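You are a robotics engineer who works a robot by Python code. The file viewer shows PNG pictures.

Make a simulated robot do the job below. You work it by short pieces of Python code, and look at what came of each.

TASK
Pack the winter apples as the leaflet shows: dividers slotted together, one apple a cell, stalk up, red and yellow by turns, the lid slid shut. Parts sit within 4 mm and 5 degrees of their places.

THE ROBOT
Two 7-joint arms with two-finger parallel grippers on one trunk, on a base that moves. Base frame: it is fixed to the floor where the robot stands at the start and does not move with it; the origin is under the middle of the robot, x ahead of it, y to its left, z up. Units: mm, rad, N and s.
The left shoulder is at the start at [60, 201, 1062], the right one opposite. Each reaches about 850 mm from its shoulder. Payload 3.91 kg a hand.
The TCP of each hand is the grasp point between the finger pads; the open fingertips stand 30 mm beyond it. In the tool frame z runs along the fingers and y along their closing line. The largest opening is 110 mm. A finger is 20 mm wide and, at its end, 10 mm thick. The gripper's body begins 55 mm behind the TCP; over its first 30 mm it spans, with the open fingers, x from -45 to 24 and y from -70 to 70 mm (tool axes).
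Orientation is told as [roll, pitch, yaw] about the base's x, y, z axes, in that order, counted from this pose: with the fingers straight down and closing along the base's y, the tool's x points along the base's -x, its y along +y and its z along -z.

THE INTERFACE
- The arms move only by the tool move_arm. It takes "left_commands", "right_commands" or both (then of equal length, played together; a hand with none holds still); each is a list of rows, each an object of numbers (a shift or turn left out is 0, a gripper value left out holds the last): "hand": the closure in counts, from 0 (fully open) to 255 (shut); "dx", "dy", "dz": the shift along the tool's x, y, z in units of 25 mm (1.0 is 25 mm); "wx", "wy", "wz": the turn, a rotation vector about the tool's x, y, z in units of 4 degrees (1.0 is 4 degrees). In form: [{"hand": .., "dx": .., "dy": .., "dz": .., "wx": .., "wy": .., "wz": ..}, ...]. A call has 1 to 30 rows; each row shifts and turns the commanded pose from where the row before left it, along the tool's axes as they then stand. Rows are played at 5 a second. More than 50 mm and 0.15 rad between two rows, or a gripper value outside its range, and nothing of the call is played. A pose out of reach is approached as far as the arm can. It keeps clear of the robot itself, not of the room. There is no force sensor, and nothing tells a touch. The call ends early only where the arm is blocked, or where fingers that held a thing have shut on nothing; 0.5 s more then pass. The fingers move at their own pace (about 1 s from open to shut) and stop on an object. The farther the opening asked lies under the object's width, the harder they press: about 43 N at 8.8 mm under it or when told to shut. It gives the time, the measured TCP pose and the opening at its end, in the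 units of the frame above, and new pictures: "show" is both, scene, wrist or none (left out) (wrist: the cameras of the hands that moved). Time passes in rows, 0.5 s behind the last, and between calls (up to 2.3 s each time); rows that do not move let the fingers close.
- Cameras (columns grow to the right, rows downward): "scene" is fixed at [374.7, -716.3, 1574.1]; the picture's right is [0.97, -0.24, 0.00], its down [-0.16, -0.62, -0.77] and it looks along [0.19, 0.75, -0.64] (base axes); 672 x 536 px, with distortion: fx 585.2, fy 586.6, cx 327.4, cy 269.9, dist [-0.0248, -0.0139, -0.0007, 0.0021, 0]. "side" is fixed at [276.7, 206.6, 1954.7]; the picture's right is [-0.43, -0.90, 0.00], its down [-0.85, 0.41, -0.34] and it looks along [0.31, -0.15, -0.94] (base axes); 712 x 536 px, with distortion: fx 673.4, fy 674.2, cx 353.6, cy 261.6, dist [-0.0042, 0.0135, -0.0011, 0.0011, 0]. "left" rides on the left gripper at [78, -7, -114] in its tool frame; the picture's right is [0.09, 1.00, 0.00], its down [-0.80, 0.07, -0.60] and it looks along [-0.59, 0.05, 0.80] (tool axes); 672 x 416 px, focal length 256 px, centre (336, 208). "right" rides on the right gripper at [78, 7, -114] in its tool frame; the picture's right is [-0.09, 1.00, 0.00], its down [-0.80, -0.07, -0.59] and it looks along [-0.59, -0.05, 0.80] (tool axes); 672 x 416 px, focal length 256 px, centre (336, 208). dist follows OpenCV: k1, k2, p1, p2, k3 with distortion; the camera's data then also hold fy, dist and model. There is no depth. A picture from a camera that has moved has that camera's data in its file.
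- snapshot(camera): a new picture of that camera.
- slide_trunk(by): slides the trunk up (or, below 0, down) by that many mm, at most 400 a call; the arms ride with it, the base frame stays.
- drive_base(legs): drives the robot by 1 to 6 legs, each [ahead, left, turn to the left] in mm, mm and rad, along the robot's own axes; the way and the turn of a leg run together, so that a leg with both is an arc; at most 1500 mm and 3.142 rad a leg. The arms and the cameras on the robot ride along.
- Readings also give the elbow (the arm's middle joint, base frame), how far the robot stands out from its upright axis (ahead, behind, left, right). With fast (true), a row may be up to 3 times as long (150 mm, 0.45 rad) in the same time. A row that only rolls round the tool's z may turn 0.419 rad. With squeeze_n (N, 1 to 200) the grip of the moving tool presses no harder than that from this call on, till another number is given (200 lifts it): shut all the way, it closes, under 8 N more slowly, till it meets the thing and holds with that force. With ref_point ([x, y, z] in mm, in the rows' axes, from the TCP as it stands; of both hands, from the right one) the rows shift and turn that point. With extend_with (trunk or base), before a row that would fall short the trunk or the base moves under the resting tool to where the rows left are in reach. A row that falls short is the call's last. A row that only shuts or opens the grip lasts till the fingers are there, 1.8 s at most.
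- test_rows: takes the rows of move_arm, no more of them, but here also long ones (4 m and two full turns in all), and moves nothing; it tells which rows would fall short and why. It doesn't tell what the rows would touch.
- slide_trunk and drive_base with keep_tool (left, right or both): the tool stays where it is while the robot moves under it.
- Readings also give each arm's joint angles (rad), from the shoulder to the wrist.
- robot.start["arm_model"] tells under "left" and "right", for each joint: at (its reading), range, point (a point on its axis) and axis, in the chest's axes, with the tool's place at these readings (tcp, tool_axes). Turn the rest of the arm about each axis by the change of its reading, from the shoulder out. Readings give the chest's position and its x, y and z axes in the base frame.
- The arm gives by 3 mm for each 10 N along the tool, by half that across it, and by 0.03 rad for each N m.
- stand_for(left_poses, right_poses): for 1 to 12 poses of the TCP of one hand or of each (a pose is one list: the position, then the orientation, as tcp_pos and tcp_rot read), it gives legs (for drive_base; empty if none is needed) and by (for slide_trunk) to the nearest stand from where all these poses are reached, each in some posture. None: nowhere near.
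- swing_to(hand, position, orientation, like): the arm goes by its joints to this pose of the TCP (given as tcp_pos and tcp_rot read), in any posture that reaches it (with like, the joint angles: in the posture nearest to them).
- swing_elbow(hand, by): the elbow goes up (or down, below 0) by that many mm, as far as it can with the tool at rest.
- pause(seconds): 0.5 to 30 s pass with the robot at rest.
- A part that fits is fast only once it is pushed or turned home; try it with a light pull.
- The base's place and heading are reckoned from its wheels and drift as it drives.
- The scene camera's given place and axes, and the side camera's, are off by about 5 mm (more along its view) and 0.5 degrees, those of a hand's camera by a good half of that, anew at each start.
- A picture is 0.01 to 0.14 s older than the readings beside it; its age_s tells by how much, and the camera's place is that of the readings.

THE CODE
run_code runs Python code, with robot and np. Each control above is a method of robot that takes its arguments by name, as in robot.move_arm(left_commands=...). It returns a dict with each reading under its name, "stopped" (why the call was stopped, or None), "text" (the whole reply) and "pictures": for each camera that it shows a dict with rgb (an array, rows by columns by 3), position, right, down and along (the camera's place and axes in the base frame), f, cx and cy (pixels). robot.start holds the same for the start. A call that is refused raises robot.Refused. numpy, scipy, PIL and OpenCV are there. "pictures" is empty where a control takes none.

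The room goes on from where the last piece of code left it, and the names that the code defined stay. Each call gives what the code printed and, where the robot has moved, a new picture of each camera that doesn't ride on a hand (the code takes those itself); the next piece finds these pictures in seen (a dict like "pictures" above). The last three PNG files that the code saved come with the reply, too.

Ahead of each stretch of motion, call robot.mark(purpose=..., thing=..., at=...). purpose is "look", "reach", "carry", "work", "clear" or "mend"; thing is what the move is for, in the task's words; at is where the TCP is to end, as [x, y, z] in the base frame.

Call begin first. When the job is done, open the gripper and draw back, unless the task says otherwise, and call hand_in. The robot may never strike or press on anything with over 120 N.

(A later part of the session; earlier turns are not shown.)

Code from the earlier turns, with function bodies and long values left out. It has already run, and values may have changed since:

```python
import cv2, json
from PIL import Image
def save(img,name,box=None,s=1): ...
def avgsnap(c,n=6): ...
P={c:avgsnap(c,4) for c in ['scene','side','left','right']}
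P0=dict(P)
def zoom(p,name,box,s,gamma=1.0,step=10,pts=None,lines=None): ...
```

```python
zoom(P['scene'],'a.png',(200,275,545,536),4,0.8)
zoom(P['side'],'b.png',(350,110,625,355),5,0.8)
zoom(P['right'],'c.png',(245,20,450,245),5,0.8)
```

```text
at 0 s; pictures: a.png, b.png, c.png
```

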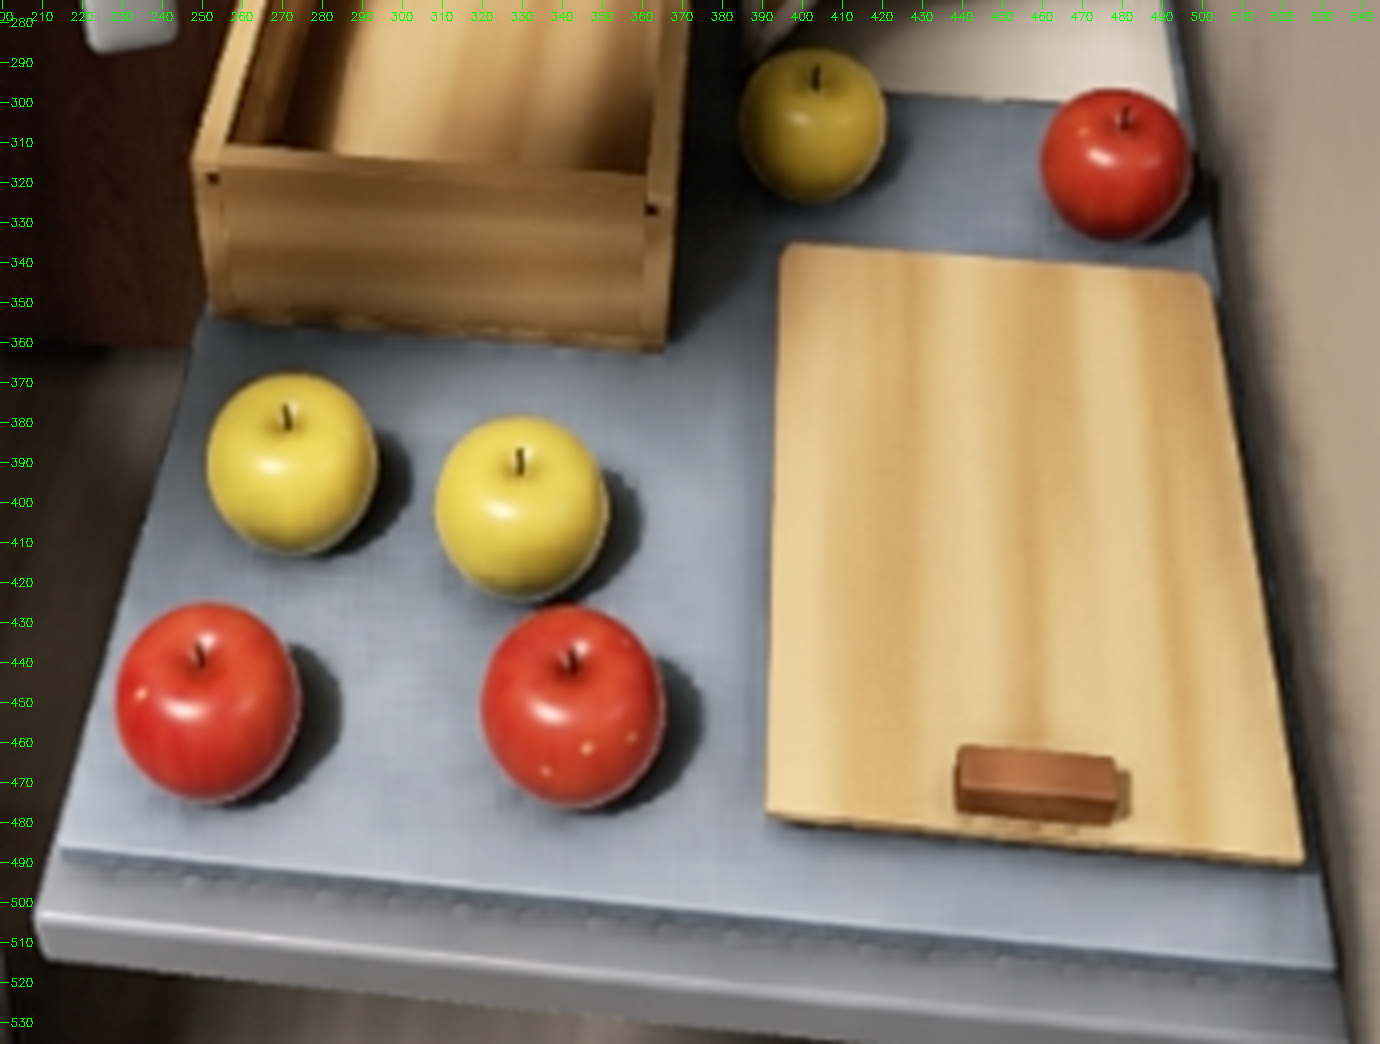

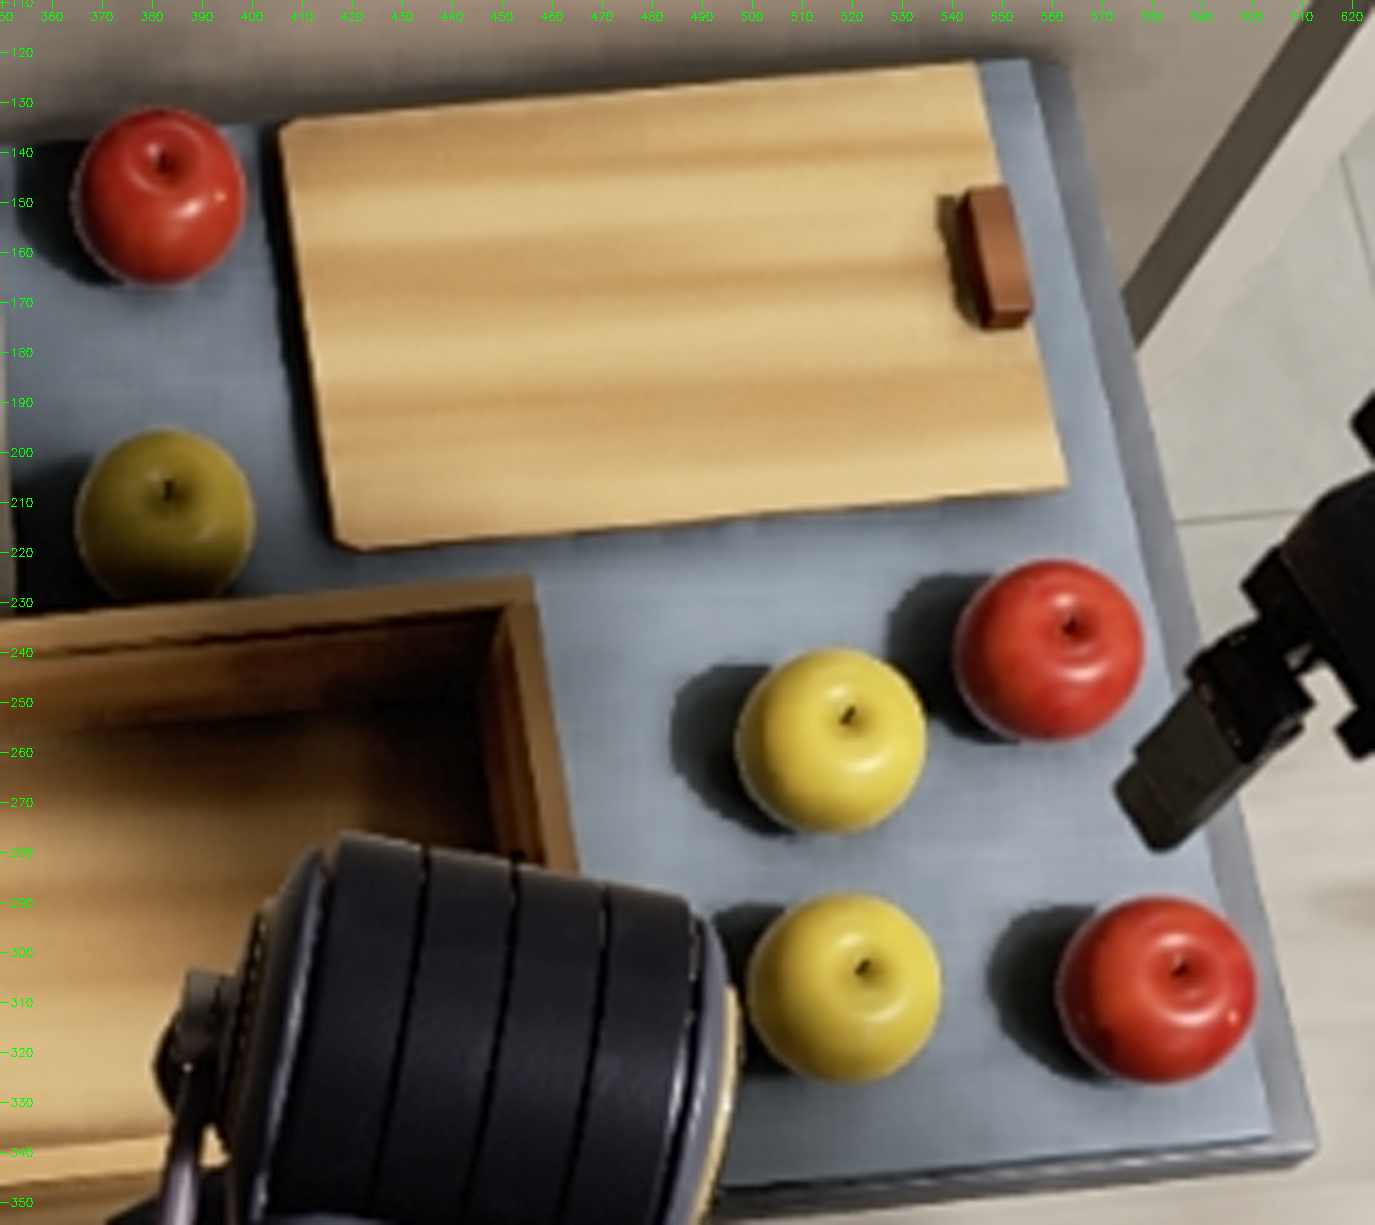

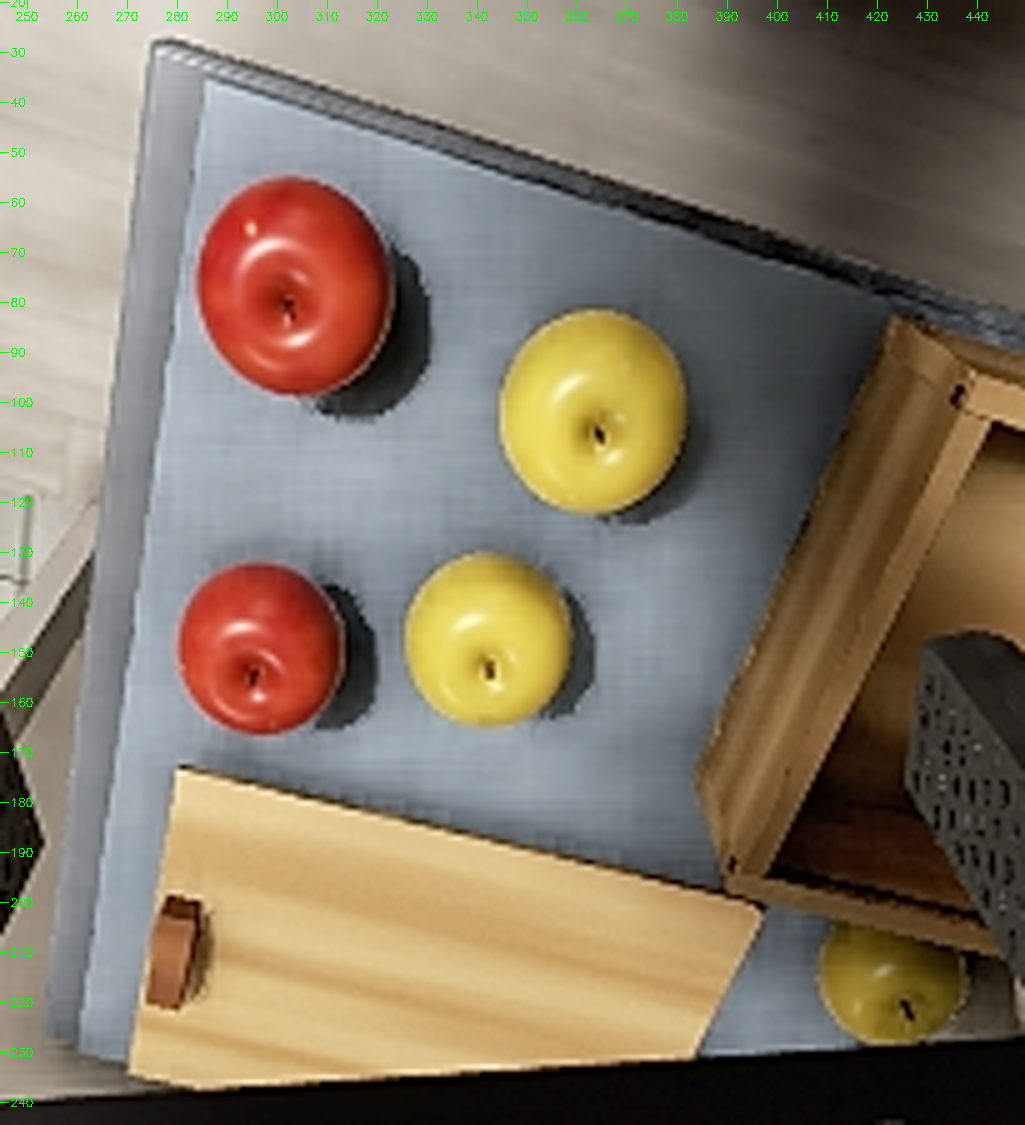

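```python
from scipy.spatial.transform import Rotation as Rot
from scipy.optimize import least_squares
np.set_printoptions(precision=2,suppress=True,linewidth=160)
CORR={c:np.zeros(6) for c in ['scene','side','left','right']}
for c in P0: P0[c]['cam']=c
def campose(p,corr=None):
    if corr is None: corr=CORR[p['cam']]
    R=np.array([p['right'],p['down'],p['along']]).T
    U,_,Vt=np.linalg.svd(R); R=U@Vt
    return R@Rot.from_rotvec(corr[3:]).as_matrix(), np.array(p['position'])+R@corr[:3]
def proj(p,X,corr=None):
    R,t=campose(p,corr); X=np.asarray(X,float); one=X.ndim==1
    Q=(np.atleast_2d(X)-t)@R
    x,y=Q[:,0]/Q[:,2],Q[:,1]/Q[:,2]
    if 'dist' in p:
        k1,k2,p1,p2,k3=p['dist']; r2=x*x+y*y; k=1+k1*r2+k2*r2**2+k3*r2**3
        x,y=x*k+2*p1*x*y+p2*(r2+2*x*x), y*k+p1*(r2+2*y*y)+2*p2*x*y
    o=np.stack([p['f']*x+p['cx'],p.get('fy',p['f'])*y+p['cy']],1)
    return o[0] if one else o
def ray(p,uv,corr=None):
    R,t=campose(p,corr)
    K=np.array([[p['f'],0,p['cx']],[0,p.get('fy',p['f']),p['cy']],[0,0,1]])
    q=cv2.undistortPoints(np.array([[uv]],float),K,np.array(p.get('dist',np.zeros(5)),float))[0,0]
    d=R@np.array([q[0],q[1],1]); return t,d/np.linalg.norm(d)
def onz(p,uv,z):
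    t,d=ray(p,uv); return t+d*(z-t[2])/d[2]
def tri(obs):
    A=np.zeros((3,3));b=np.zeros(3)
    for p,uv in obs:
        t,d=ray(p,uv); M=np.eye(3)-np.outer(d,d); A+=M;b+=M@t
    return np.linalg.solve(A,b)
def Z(x0,y0,s): return lambda X,Y:(x0+(X+.5)/s-.5,y0+(Y+.5)/s-.5)
sc1=Z(235,145,5); sc2=Z(200,275,4); si1=Z(270,200,6); si2=Z(350,110,5); si3=Z(90,240,6); r1=Z(370,70,6); r2=Z(245,20,5); r3=Z(520,135,9); l1=Z(210,90,6)
S,D_,L_,R_=P0['scene'],P0['side'],P0['left'],P0['right']
OBS={
'A':[(S,sc1(63,855)),(R_,r1(418,143)),(L_,l1(132,150))],
'B':[(S,sc1(672,903)),(R_,r1(120,770)),(D_,si1(1118,152))],
'C':[(S,sc1(215,355)),(R_,r1(1343,436)),(L_,l1(1092,560)),(D_,si1(175,912))],
'D':[(S,sc1(704,383)),(D_,si1(126,241))],
'A0':[(S,sc1(89,1046)),(R_,r1(322,77)),(L_,l1(230,58))],
'B0':[(S,sc1(657,1090)),(R_,r1(84,635))],
'C0':[(L_,l1(1043,425)),(D_,si1(194,977))],
'L1':[(S,sc2(765,812)),(D_,si2(1069,485)),(R_,r2(177,768))],
'L2':[(S,sc2(1305,860)),(D_,si2(975,62)),(R_,r2(129,1073))],
'M1':[(S,sc2(57,847)),(D_,si2(1271,1135)),(R_,r2(205,81))],
'M2':[(S,sc2(1337,968)),(D_,si2(1028,60)),(R_,r2(80,1050))],
'R1':[(S,sc2(208,703)),(D_,si2(1157,989)),(R_,r2(296,286))],
'R2':[(S,sc2(573,706)),(D_,si2(1049,651)),(R_,r2(262,648))],
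'Y1':[(S,sc2(293,464)),(D_,si2(844,988)),(R_,r2(594,412))],
'Y2':[(S,sc2(522,509)),(D_,si2(831,740)),(R_,r2(488,640))],
'Y3':[(S,sc2(813,125)),(D_,si2(165,518)),(R_,r2(892,975))],
'R3':[(S,sc2(1116,165)),(D_,si2(160,196))],
'LDt+':[(S,sc1(673,62)),(D_,si3(60,236)),(R_,r3(1039,910))],
'LDt-':[(D_,si3(963,160)),(R_,r3(206,708)),(L_,l1(1002,908))],
'S1t+':[(S,sc1(525,90)),(D_,si3(176,463)),(R_,r3(1196,684))],
'S1t-':[(D_,si3(780,408)),(R_,r3(622,522)),(L_,l1(1224,831))],
'S2t+':[(S,sc1(382,82)),(D_,si3(168,706))],
'S2t-':[(D_,si3(785,647)),(R_,r3(850,250))],
'LDb-':[(D_,si3(990,222)),(R_,r3(128,594)),(L_,l1(989,820))],
'S1b-':[(D_,si3(814,464)),(R_,r3(468,408)),(L_,l1(1196,747))],
'H1':[(S,sc2(958,746)),(D_,si2(990,313)),(R_,r2(198,920))],
'H2':[(S,sc2(1114,759)),(D_,si2(967,189)),(R_,r2(181,1009))],
'H3':[(S,sc2(1119,797)),(D_,si2(1005,186)),(R_,r2(148,1004))],
'H4':[(S,sc2(960,783)),(D_,si2(1031,310)),(R_,r2(162,914))],
}
def bundle(OBS):
    names=list(OBS); cams=list(CORR)
    x0=np.concatenate([CORR[c] for c in cams]+[tri(OBS[n]) for n in names])
    def res(x):
        co={c:x[6*i:6*i+6] for i,c in enumerate(cams)}; r=[]
        for c in cams:
            k=1 if c in('scene','side') else .55
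            r+=list(co[c][:3]/(np.array([3,3,5])*k))+list(co[c][3:]/(0.006*k))
        for j,n in enumerate(names):
            X=x[24+3*j:27+3*j]
            for p,uv in OBS[n]: r+=list((proj(p,X,co[p['cam']])-uv)/0.5)
        return np.array(r)
    s=least_squares(res,x0,loss='soft_l1',x_scale='jac')
    for i,c in enumerate(cams): CORR[c]=s.x[6*i:6*i+6]; print(c,CORR[c][:3],np.degrees(CORR[c][3:]))
    out={n:s.x[24+3*j:27+3*j] for j,n in enumerate(names)}
    for n in names: print(n,out[n],[round(float(np.linalg.norm(proj(p,out[n])-uv)),1) for p,uv in OBS[n]])
    return out
W=bundle(OBS)
for a,b in [('A','B'),('C','D'),('A','C'),('B','D'),('L1','L2'),('M1','M2'),('LDt-','LDt+'),('S1t-','S1t+'),('S2t-','S2t+'),('H1','H2'),('H4','H1')]:
    d=W[b]-W[a]; print(a,b,np.linalg.norm(d[:2]).round(1),np.degrees(np.arctan2(d[1],d[0])).round(2))
```

```text
scene [-2.15  0.23  2.73] [0.21 0.03 0.22]
side [-0.99  1.06 -2.08] [-0.25  0.24  0.03]
left [-0.04 -0.13  0.04] [-0.07  0.03  0.05]
right [-0.6   0.89  0.91] [ 0.    0.03 -0.17]
A [411.99 -66.39 960.52] [0.1, 0.5, 0.5]
B [ 584.09 -128.57  957.33] [0.3, 0.2, 0.7]
C [505.02 184.73 959.24] [0.8, 0.6, 0.5, 0.4]
D [674.67 122.   960.48] [0.4, 0.4]
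A0 [412.48 -66.23 876.27] [0.2, 0.3, 0.2]
B0 [ 583.86 -127.43  874.23] [0.2, 0.3]
C0 [506.33 185.23 870.06] [0.0, 0.0]
L1 [ 552.22 -335.59  889.48] [0.2, 0.3, 0.1]
L2 [ 711.93 -394.52  888.93] [0.1, 0.1, 0.1]
M1 [ 328.55 -280.59  871.15] [0.3, 0.3, 0.6]
M2 [ 711.6  -422.42  871.47] [0.4, 0.3, 0.4]
R1 [ 383.7  -259.26  901.54] [0.3, 0.4, 0.6]
R2 [ 500.08 -290.44  902.05] [0.1, 0.1, 0.1]
Y1 [ 428.74 -168.02  901.37] [0.2, 0.3, 0.4]
Y2 [ 504.39 -208.16  901.45] [0.1, 0.2, 0.2]
Y3 [673.59 -44.49 900.98] [0.5, 0.2, 0.4]
R3 [785.8  -99.03 900.66] [0.1, 0.1]
LDt+ [761.34 425.28 920.8 ] [0.2, 0.6, 0.4]
LDt- [677.19 196.81 919.4 ] [0.2, 0.2, 0.1]
S1t+ [688.6  417.7  920.99] [0.2, 0.1, 0.2]
S1t- [633.6  268.38 918.73] [0.1, 0.2, 0.1]
S2t+ [627.69 441.19 920.69] [0.0, 0.0]
S2t- [575.12 292.31 909.7 ] [0.4, 0.4]
LDb- [669.68 196.84 884.36] [0.3, 0.4, 1.9]
S1b- [631.29 268.44 872.2 ] [0.3, 0.2, 0.3]
H1 [ 615.9  -337.64  905.21] [0.2, 0.4, 0.2]
H2 [ 661.68 -355.23  906.3 ] [0.0, 0.0, 0.0]
H3 [ 657.09 -368.25  906.58] [0.1, 0.3, 0.3]
H4 [ 610.73 -350.89  906.36] [0.1, 0.3, 0.5]
A B 183.0 -19.86
C D 180.9 -20.29
A C 267.8 69.67
B D 266.4 70.12
L1 L2 170.2 -20.25
M1 M2 408.5 -20.32
LDt- LDt+ 243.5 69.78
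S1t- S1t+ 159.1 69.78
S2t- S2t+ 157.9 70.55
H1 H2 49.0 -21.02
H4 H1 14.2 68.66
at 0 s; pictures: none, as the robot has not moved
```

```python
TH=np.radians(-20.25)
RT=Rot.from_euler('z',TH).as_matrix()
O=np.mean([W[k] for k in 'ABCD'],0); O[2]=0
def toT(X): return (np.asarray(X,float)-O)@RT
def toB(x): return np.asarray(x,float)@RT.T+O
print(O)
for n in W: print(n,toT(W[n]))
for n,o in {'leaf top-':[(S,(498,170)),(D_,(344,74))],'leaf top+':[(S,(473,67)),(D_,(49,98))],'leaf b+':[(S,(390,175)),(D_,(107,260.5)),(R_,r3(722,932))]}.items():
    X=tri(o); print(n,toT(X),[np.linalg.norm(proj(p,X)-uv).round(1) for p,uv in o])
print('leaf b-',toT(onz(S,(388,289),872)))
print('table corners',toT(onz(D_,(94,390),870)),toT(onz(D_,(98,257),870)),toT(onz(D_,(613,340),870)),toT(onz(D_,(563,122),870)))
print('robot',toT([0,0,0]),toT([60,201,1062]),toT([60,-201,1062]),toT(robot.start['left_tcp_pos']),toT(robot.start['right_tcp_pos']))
print('cams',toT(S['position']),toT(D_['position']))
save(S['rgb'],'a.png',None,2); save(D_['rgb'],'b.png',None,2)
# rectified leaflet
src=np.float32([[48.5,97.5],[344,73.5],[353,240],[107.3,260.5]]); dst=np.float32([[0,0],[1500,0],[1500,1060],[0,1060]])
Image.fromarray(cv2.warpPerspective(D_['rgb'],cv2.getPerspectiveTransform(src,dst),(1500,1060),flags=cv2.INTER_LANCZOS4)).save('c.png')
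```

```text
[543.94  27.94   0.  ]
A [ -91.15 -134.17  960.52]
B [  91.84 -132.94  957.33]
C [-90.78 133.62 959.24]
D [ 90.1  133.49 960.48]
A0 [ -90.74 -133.85  876.27]
B0 [  91.23 -131.95  874.23]
C0 [-89.73 134.55 870.06]
L1 [ 133.59 -338.2   889.48]
L2 [ 303.82 -338.21  888.93]
M1 [ -95.29 -364.01  871.15]
M2 [ 313.17 -364.49  871.47]
R1 [ -50.93 -324.91  901.54]
R2 [  69.05 -313.89  902.05]
Y1 [ -40.26 -223.72  901.37]
Y2 [  44.61 -235.2   901.45]
Y3 [146.71 -23.08 900.98]
R3 [270.86 -35.41 900.66]
LDt+ [ 66.43 448.02 920.8 ]
LDt- [ 66.57 204.55 919.4 ]
S1t+ [  0.82 415.74 920.99]
S1t- [  0.9  256.61 918.73]
S2t+ [-64.46 416.69 920.69]
S2t- [-62.25 258.82 909.7 ]
LDb- [ 59.51 201.98 884.36]
S1b- [ -1.29 255.87 872.2 ]
H1 [ 194.05 -318.08  905.21]
H2 [ 243.08 -318.74  906.3 ]
H3 [ 243.28 -332.54  906.58]
H4 [ 193.78 -332.31  906.36]
leaf top- [ 267.37   29.81 1135.78] [np.float64(0.3), np.float64(0.4)]
leaf top+ [ 267.82  450.42 1135.23] [np.float64(0.2), np.float64(0.3)]
leaf b+ [116.79 453.19 873.7 ] [np.float64(0.2), np.float64(0.1), np.float64(0.2)]
leaf b- [121.4   49.78 872.  ]
table corners [-102.02  470.03  870.  ] [126.29 470.23 870.  ] [-102.6  -378.06  870.  ] [ 311.24 -379.58  870.  ]
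robot [-500.65 -214.48    0.  ] [-513.93   -5.14 1062.  ] [-374.79 -382.29 1062.  ] [-181.89  -12.68 1218.1 ] [ -59.33 -275.29 1227.5 ]
cams [  98.81 -756.82 1574.1 ] [-312.56   75.12 1954.7 ]
at 0 s; pictures: a.png, b.png, c.png
```

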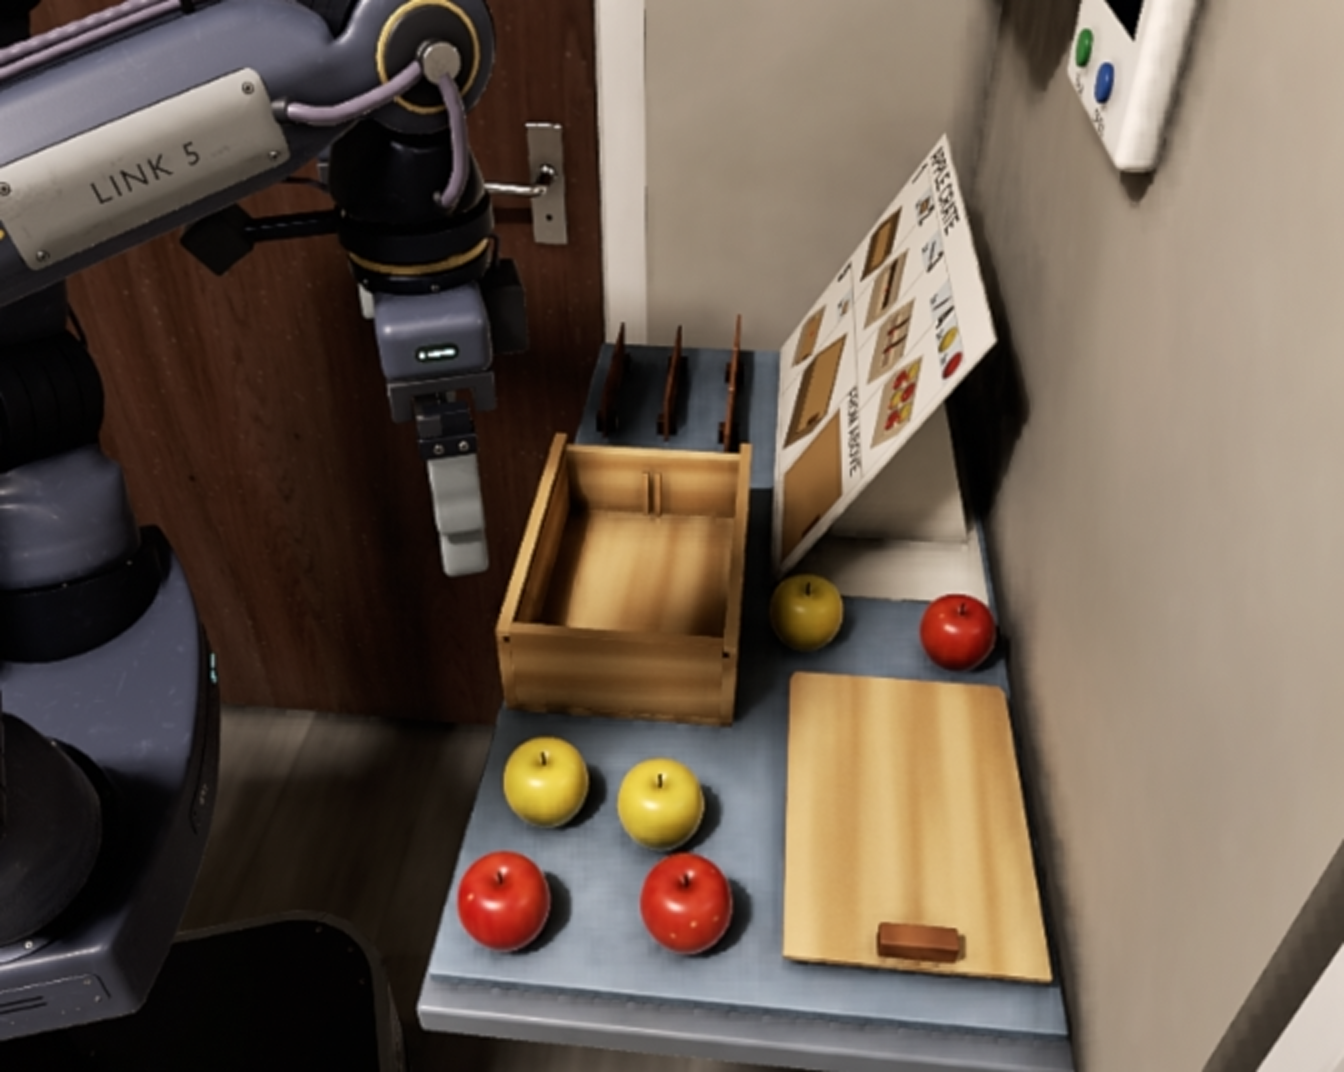

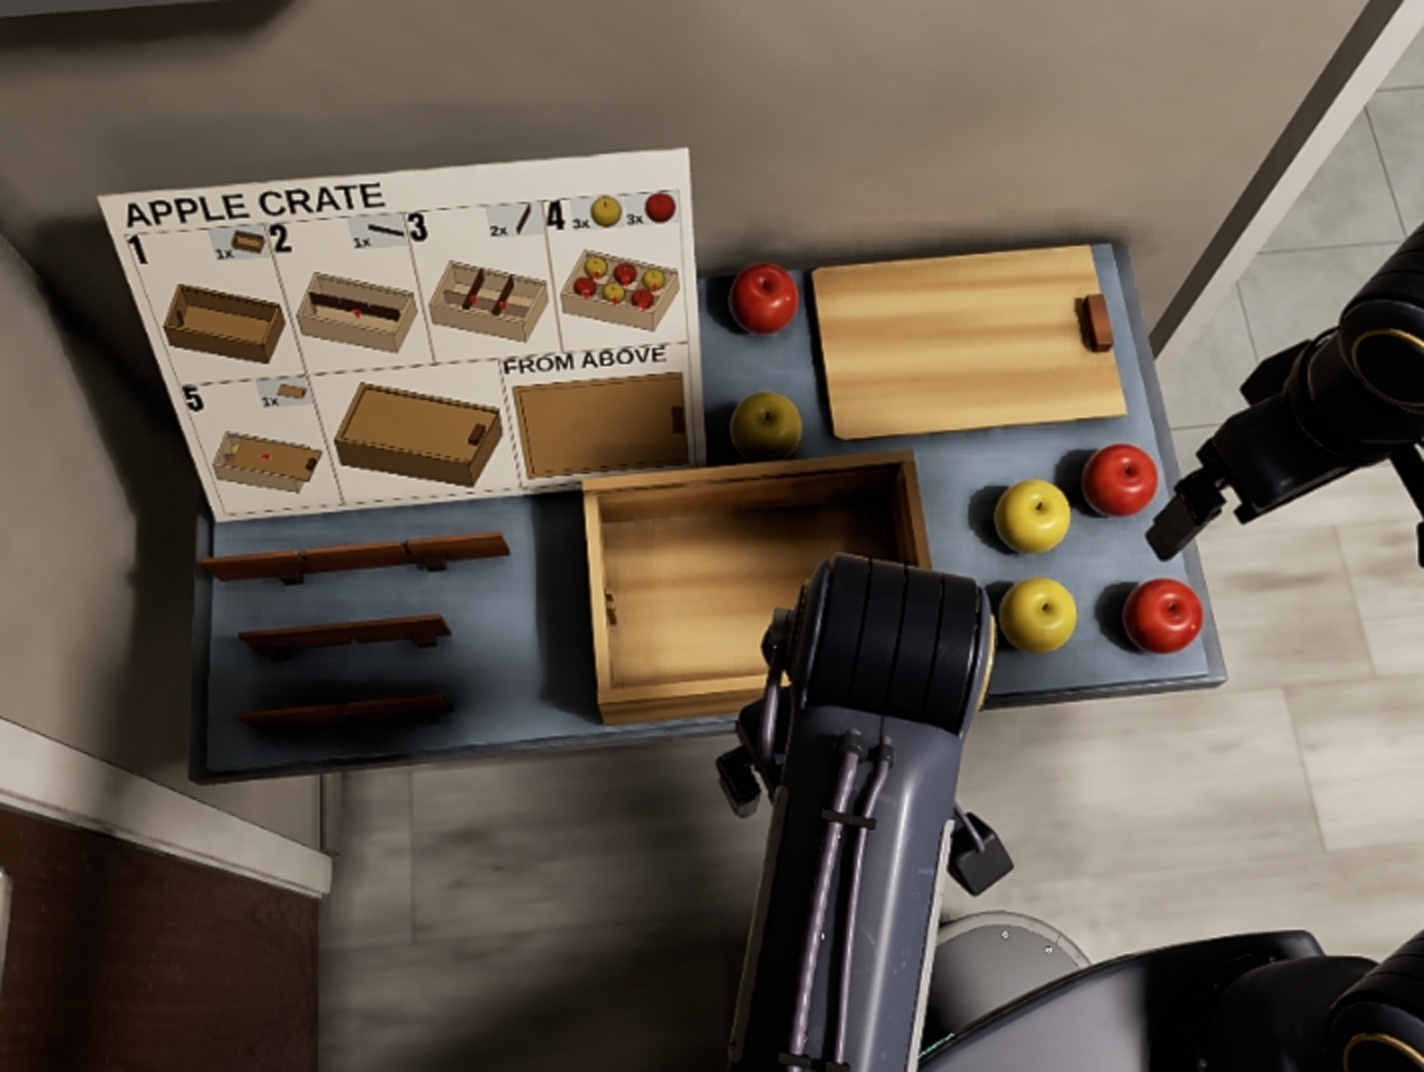

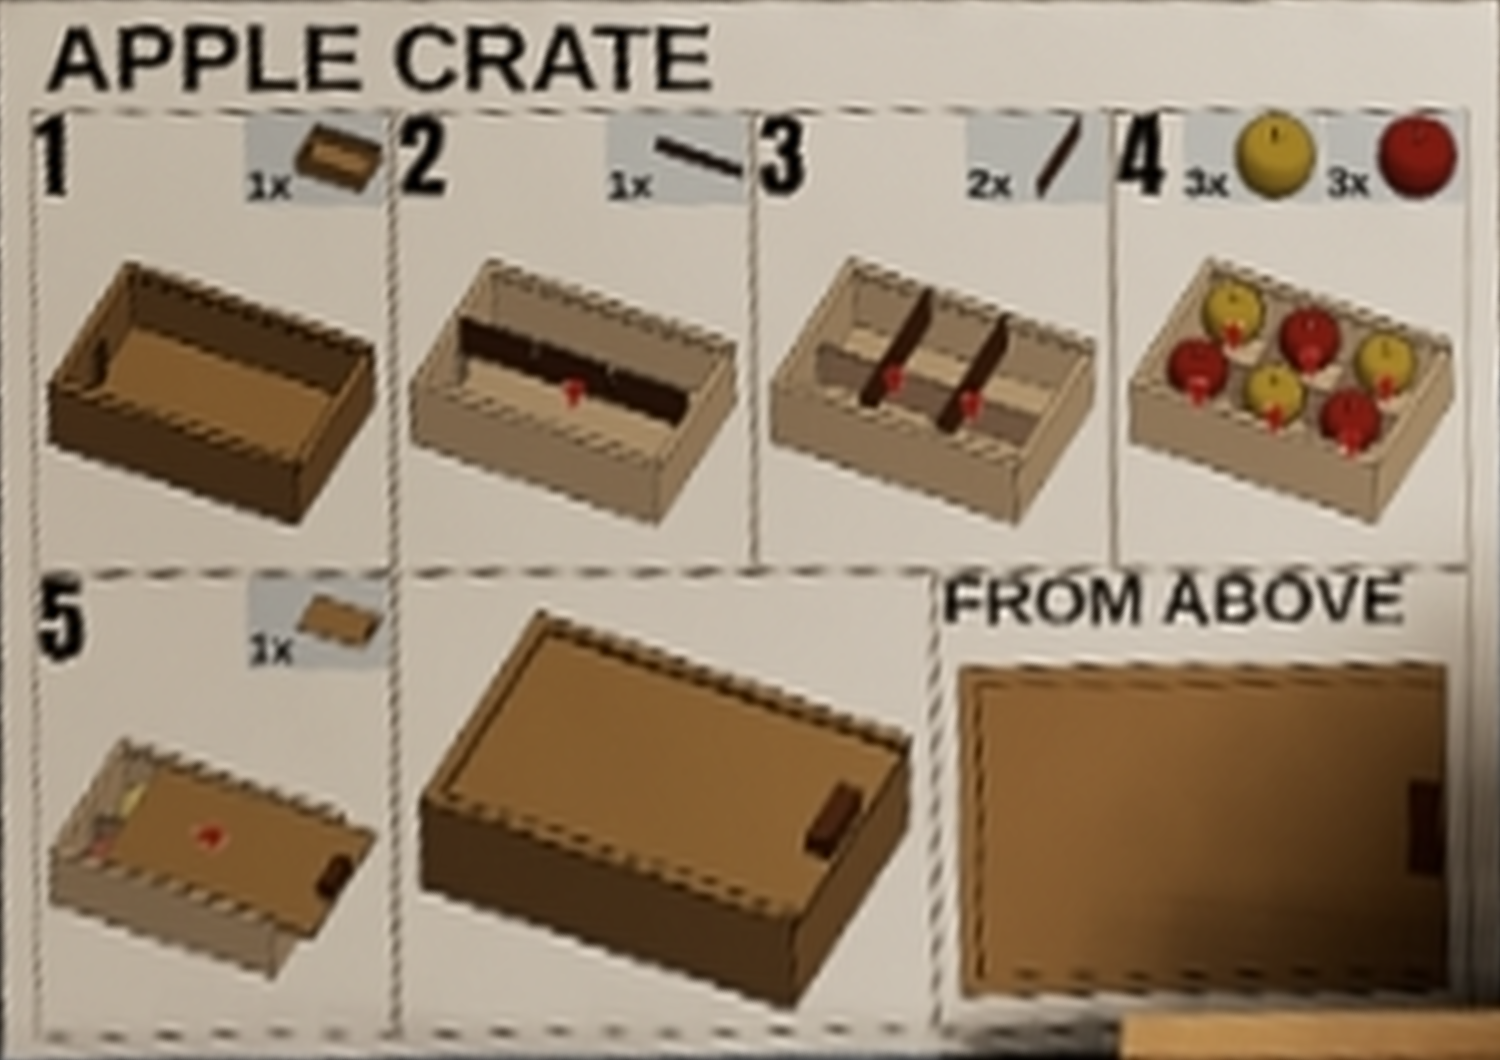

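```python
def onT(p,uv,ax,val):
    t,d=ray(p,uv); t=toT(t); d=d@RT
    return t+d*(val-t[ax])/d[ax]
print('left wall floor',onT(D_,(166,392),2,0),onT(D_,(166,428),2,0),onT(D_,(165,447),2,0), onT(L_,l1(1352,152),2,0),onT(L_,l1(1312,200),2,0),onT(L_,l1(1180,410),2,0),onT(R_,r1(850,95),2,0))
X=tri([(S,(271,92)),(L_,(645,257))]); print('door handle root',toT(X),proj(S,X),proj(L_,X))
for u in (315,325,335): print('intercom bottom',onT(S,(575,85),0,u),onT(S,(560,84),0,u-30),onT(S,(533,36),0,u-30))
print('wall end floor',onT(D_,(580,180),2,0),onT(D_,(712,20),0,320),onT(D_,(690,0),0,320))
print('thing top-left',onT(D_,(130,12),0,320),onT(D_,(0,14),0,320))
print('base front',onz(D_,(497,456),250),onz(D_,(497,456),150),onz(D_,(545,482),250))
print('chest', onz(D_,(655,466),1000),onz(S,(108,340),1000),onz(S,(108,340),900))
zoom(S,'a.png',(0,0,336,536),3,0.5,20)
zoom(D_,'b.png',(330,100,712,536),3,0.5,20)
zoom(S,'c.png',(150,60,300,300),6,0.6,10)
```

```text
left wall floor [ 42.04 578.27   0.  ] [-59.85 578.81   0.  ] [-111.92  581.89    0.  ] [-112.74  578.74    0.  ] [-65.08 573.27   0.  ] [148.7  583.41  -0.  ] [-107.4   585.91    0.  ]
door handle root [-181.23  592.31 1013.17] [271.57  89.19] [641.61 253.61]
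intercom bottom [ 315.    -65.83 1306.17] [ 285.   -109.31 1323.34] [ 285.     62.65 1320.61]
intercom bottom [ 325.    -34.29 1293.99] [ 295.    -75.05 1310.14] [ 295.    106.02 1307.26]
intercom bottom [ 335.     -2.75 1281.82] [ 305.    -40.8  1296.94] [ 305.    149.4  1293.92]
wall end floor [ 595.09 -755.81    0.  ] [ 320.   -535.14 1119.55] [ 320.   -477.13 1169.04]
thing top-left [ 320.    306.51 1233.8 ] [ 320.    468.13 1247.92]
base front [ 220.44 -161.25  250.  ] [ 217.21 -182.9   150.  ] [ 117.49 -235.11  250.  ]
chest [ 139.43 -185.86 1000.  ] [ 219.23 -108.53 1000.  ] [192.33  -2.74 900.  ]
at 0 s; pictures: a.png, b.png, c.png
```

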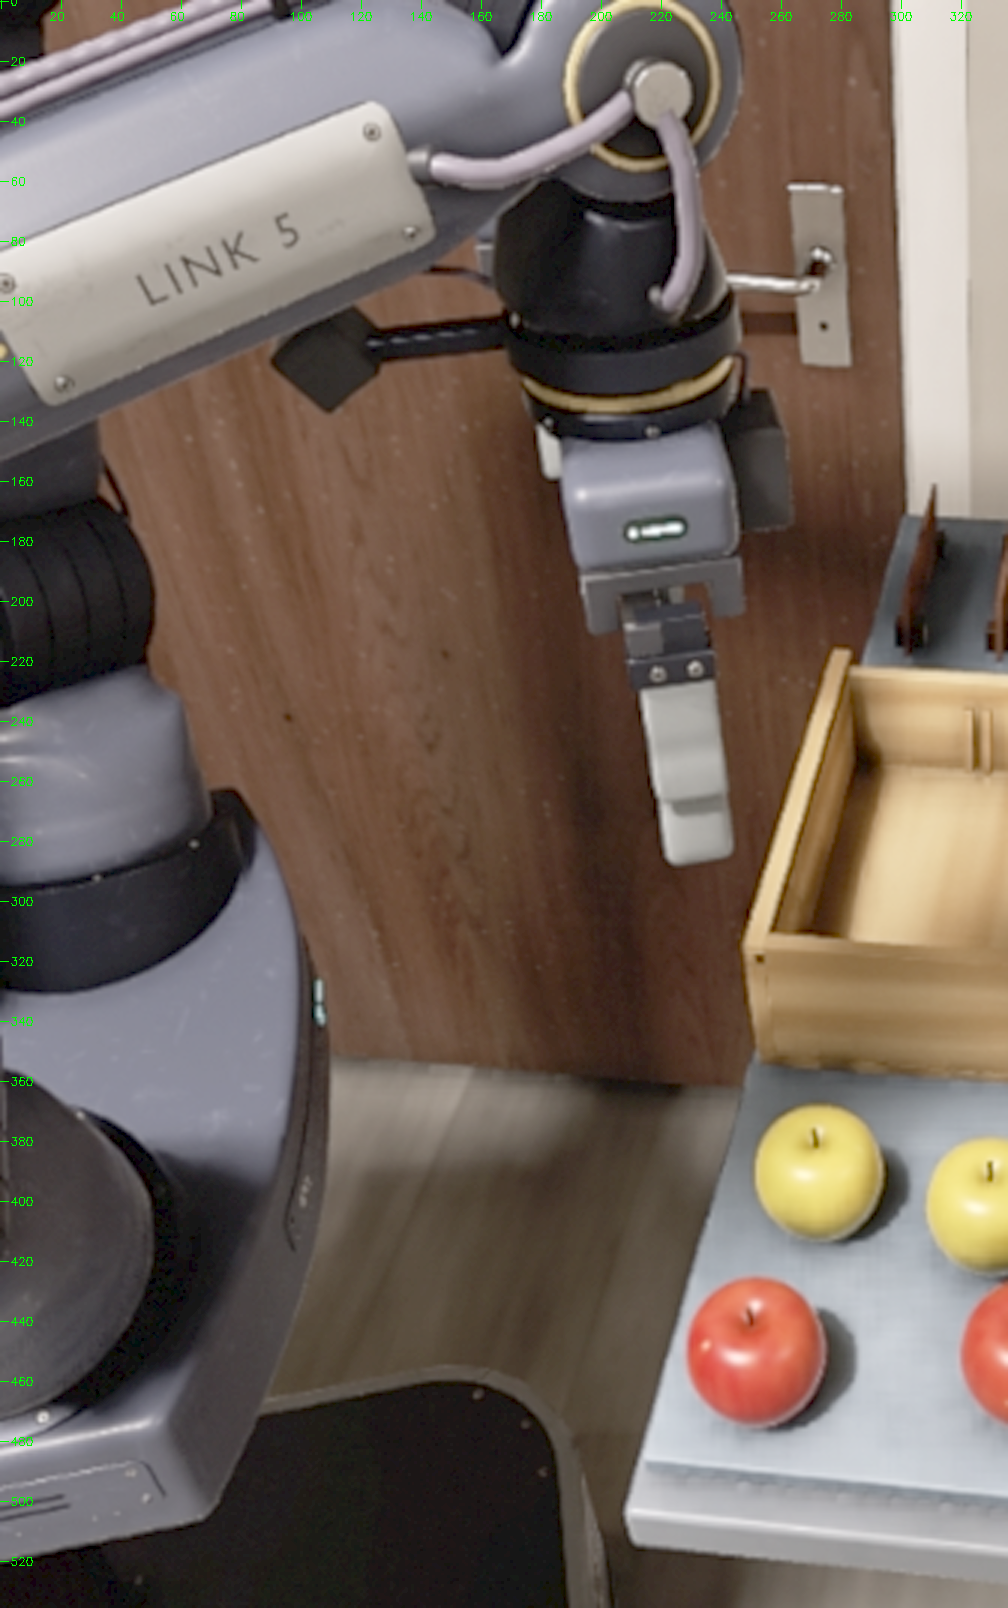

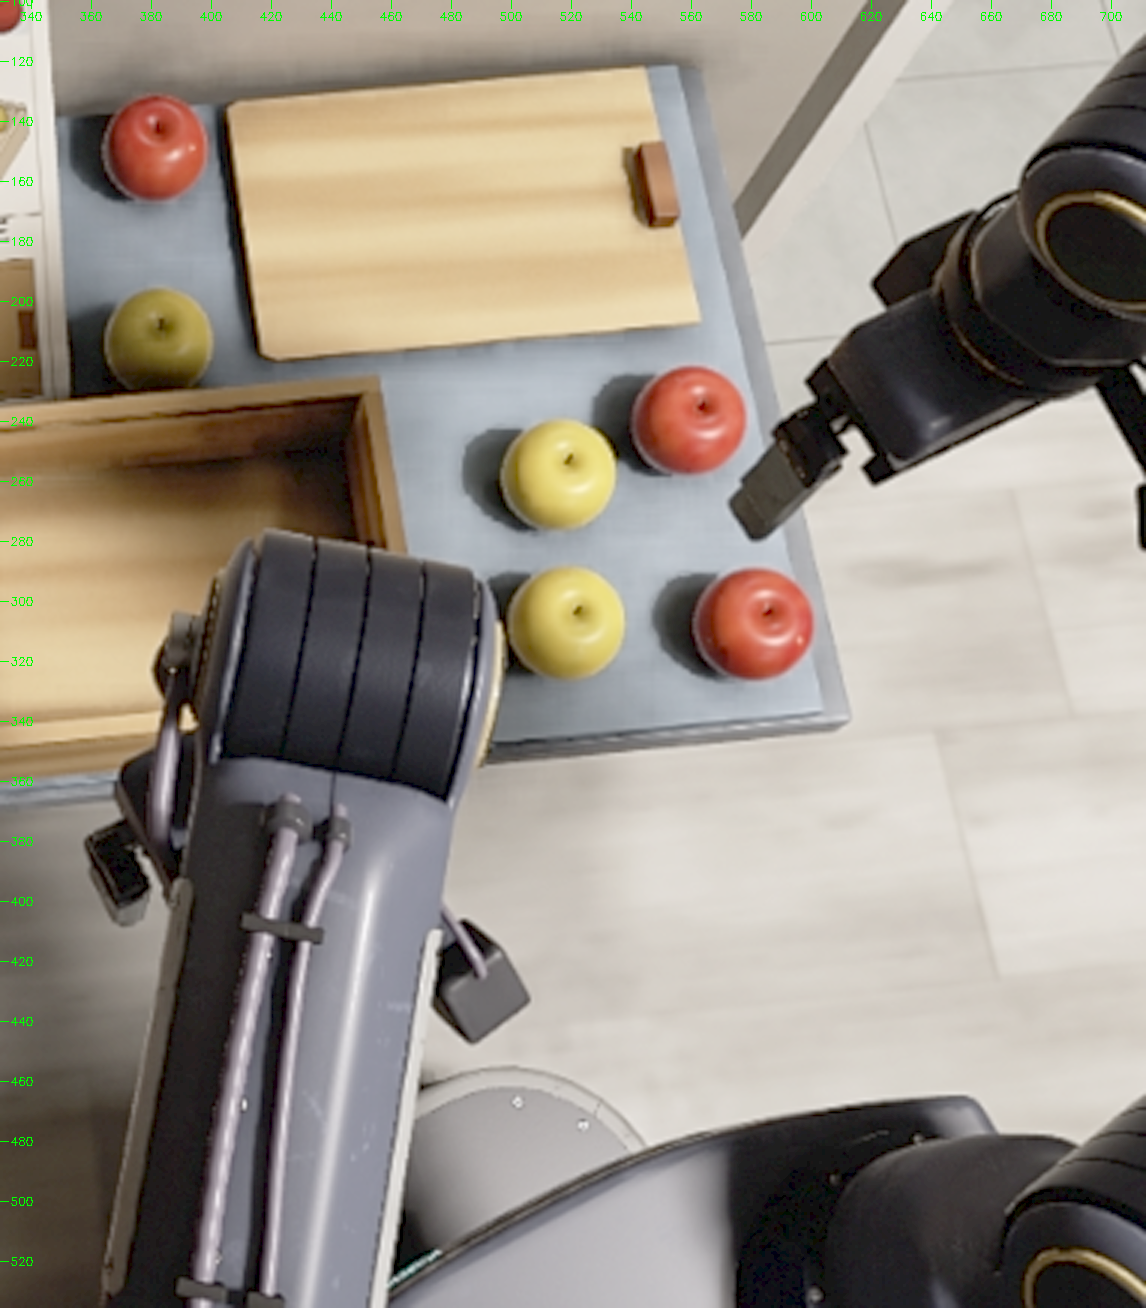

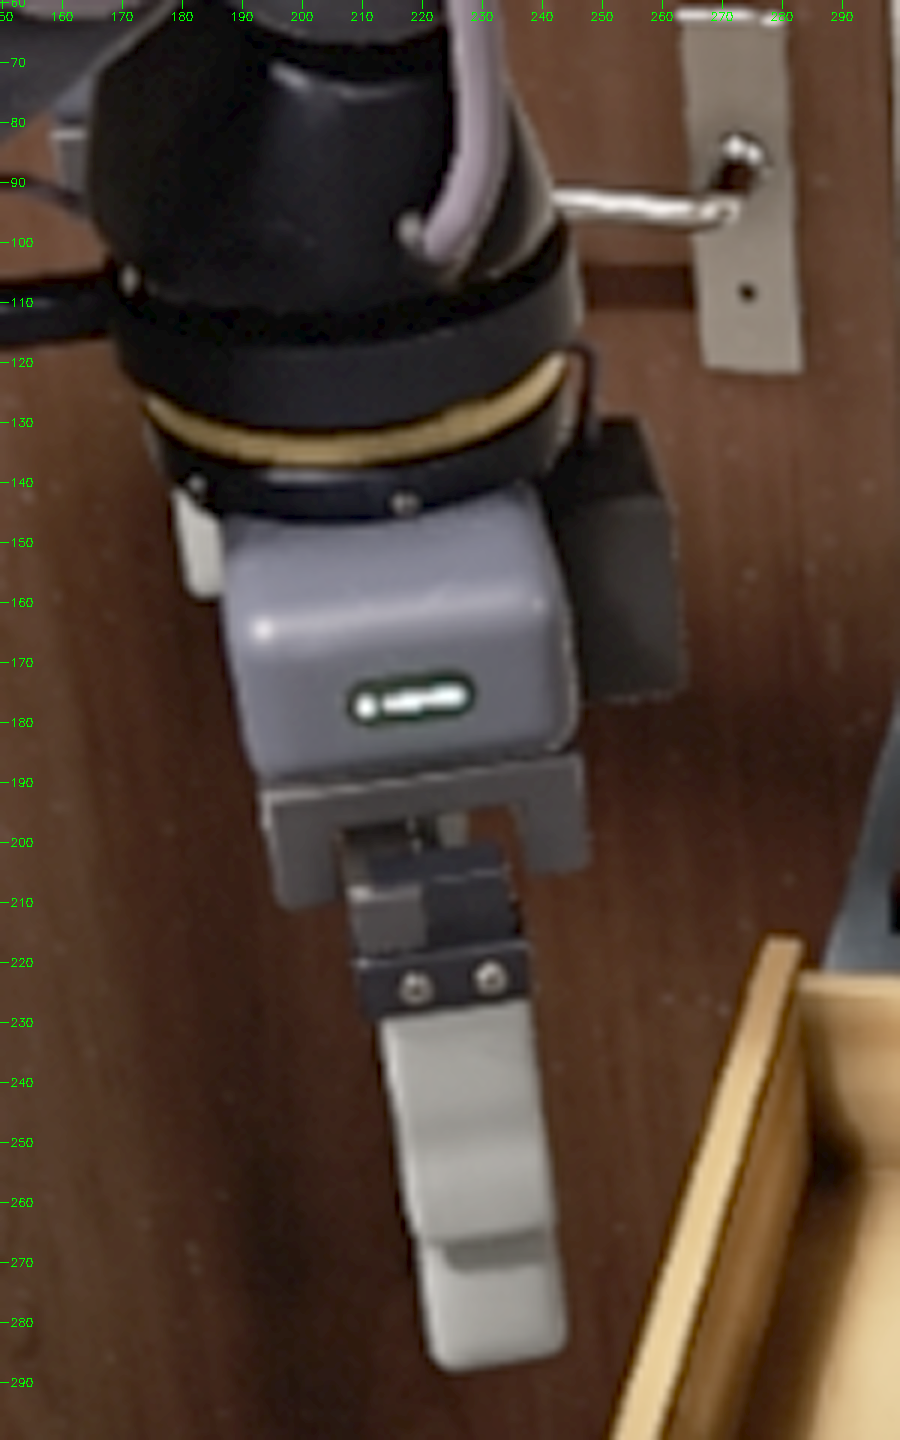

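```python
zoom(R_,'a.png',(400,130,600,290),7,0.5,10)
zoom(R_,'b.png',(100,100,300,310),6,0.6,10)
a=zoom(L_,None,(0,140,120,260),5,0.7,20); b=zoom(S,None,(552,416,672,536),5,0.7,20); c=zoom(D_,None,(570,70,690,190),5,0.7,20); d=zoom(S,None,(440,0,560,120),5,0.7,20)
Image.fromarray(np.vstack([np.hstack([a,b]),np.hstack([c,d])])).save('c.png')
```

```text
at 0 s; pictures: a.png, b.png, c.png
```

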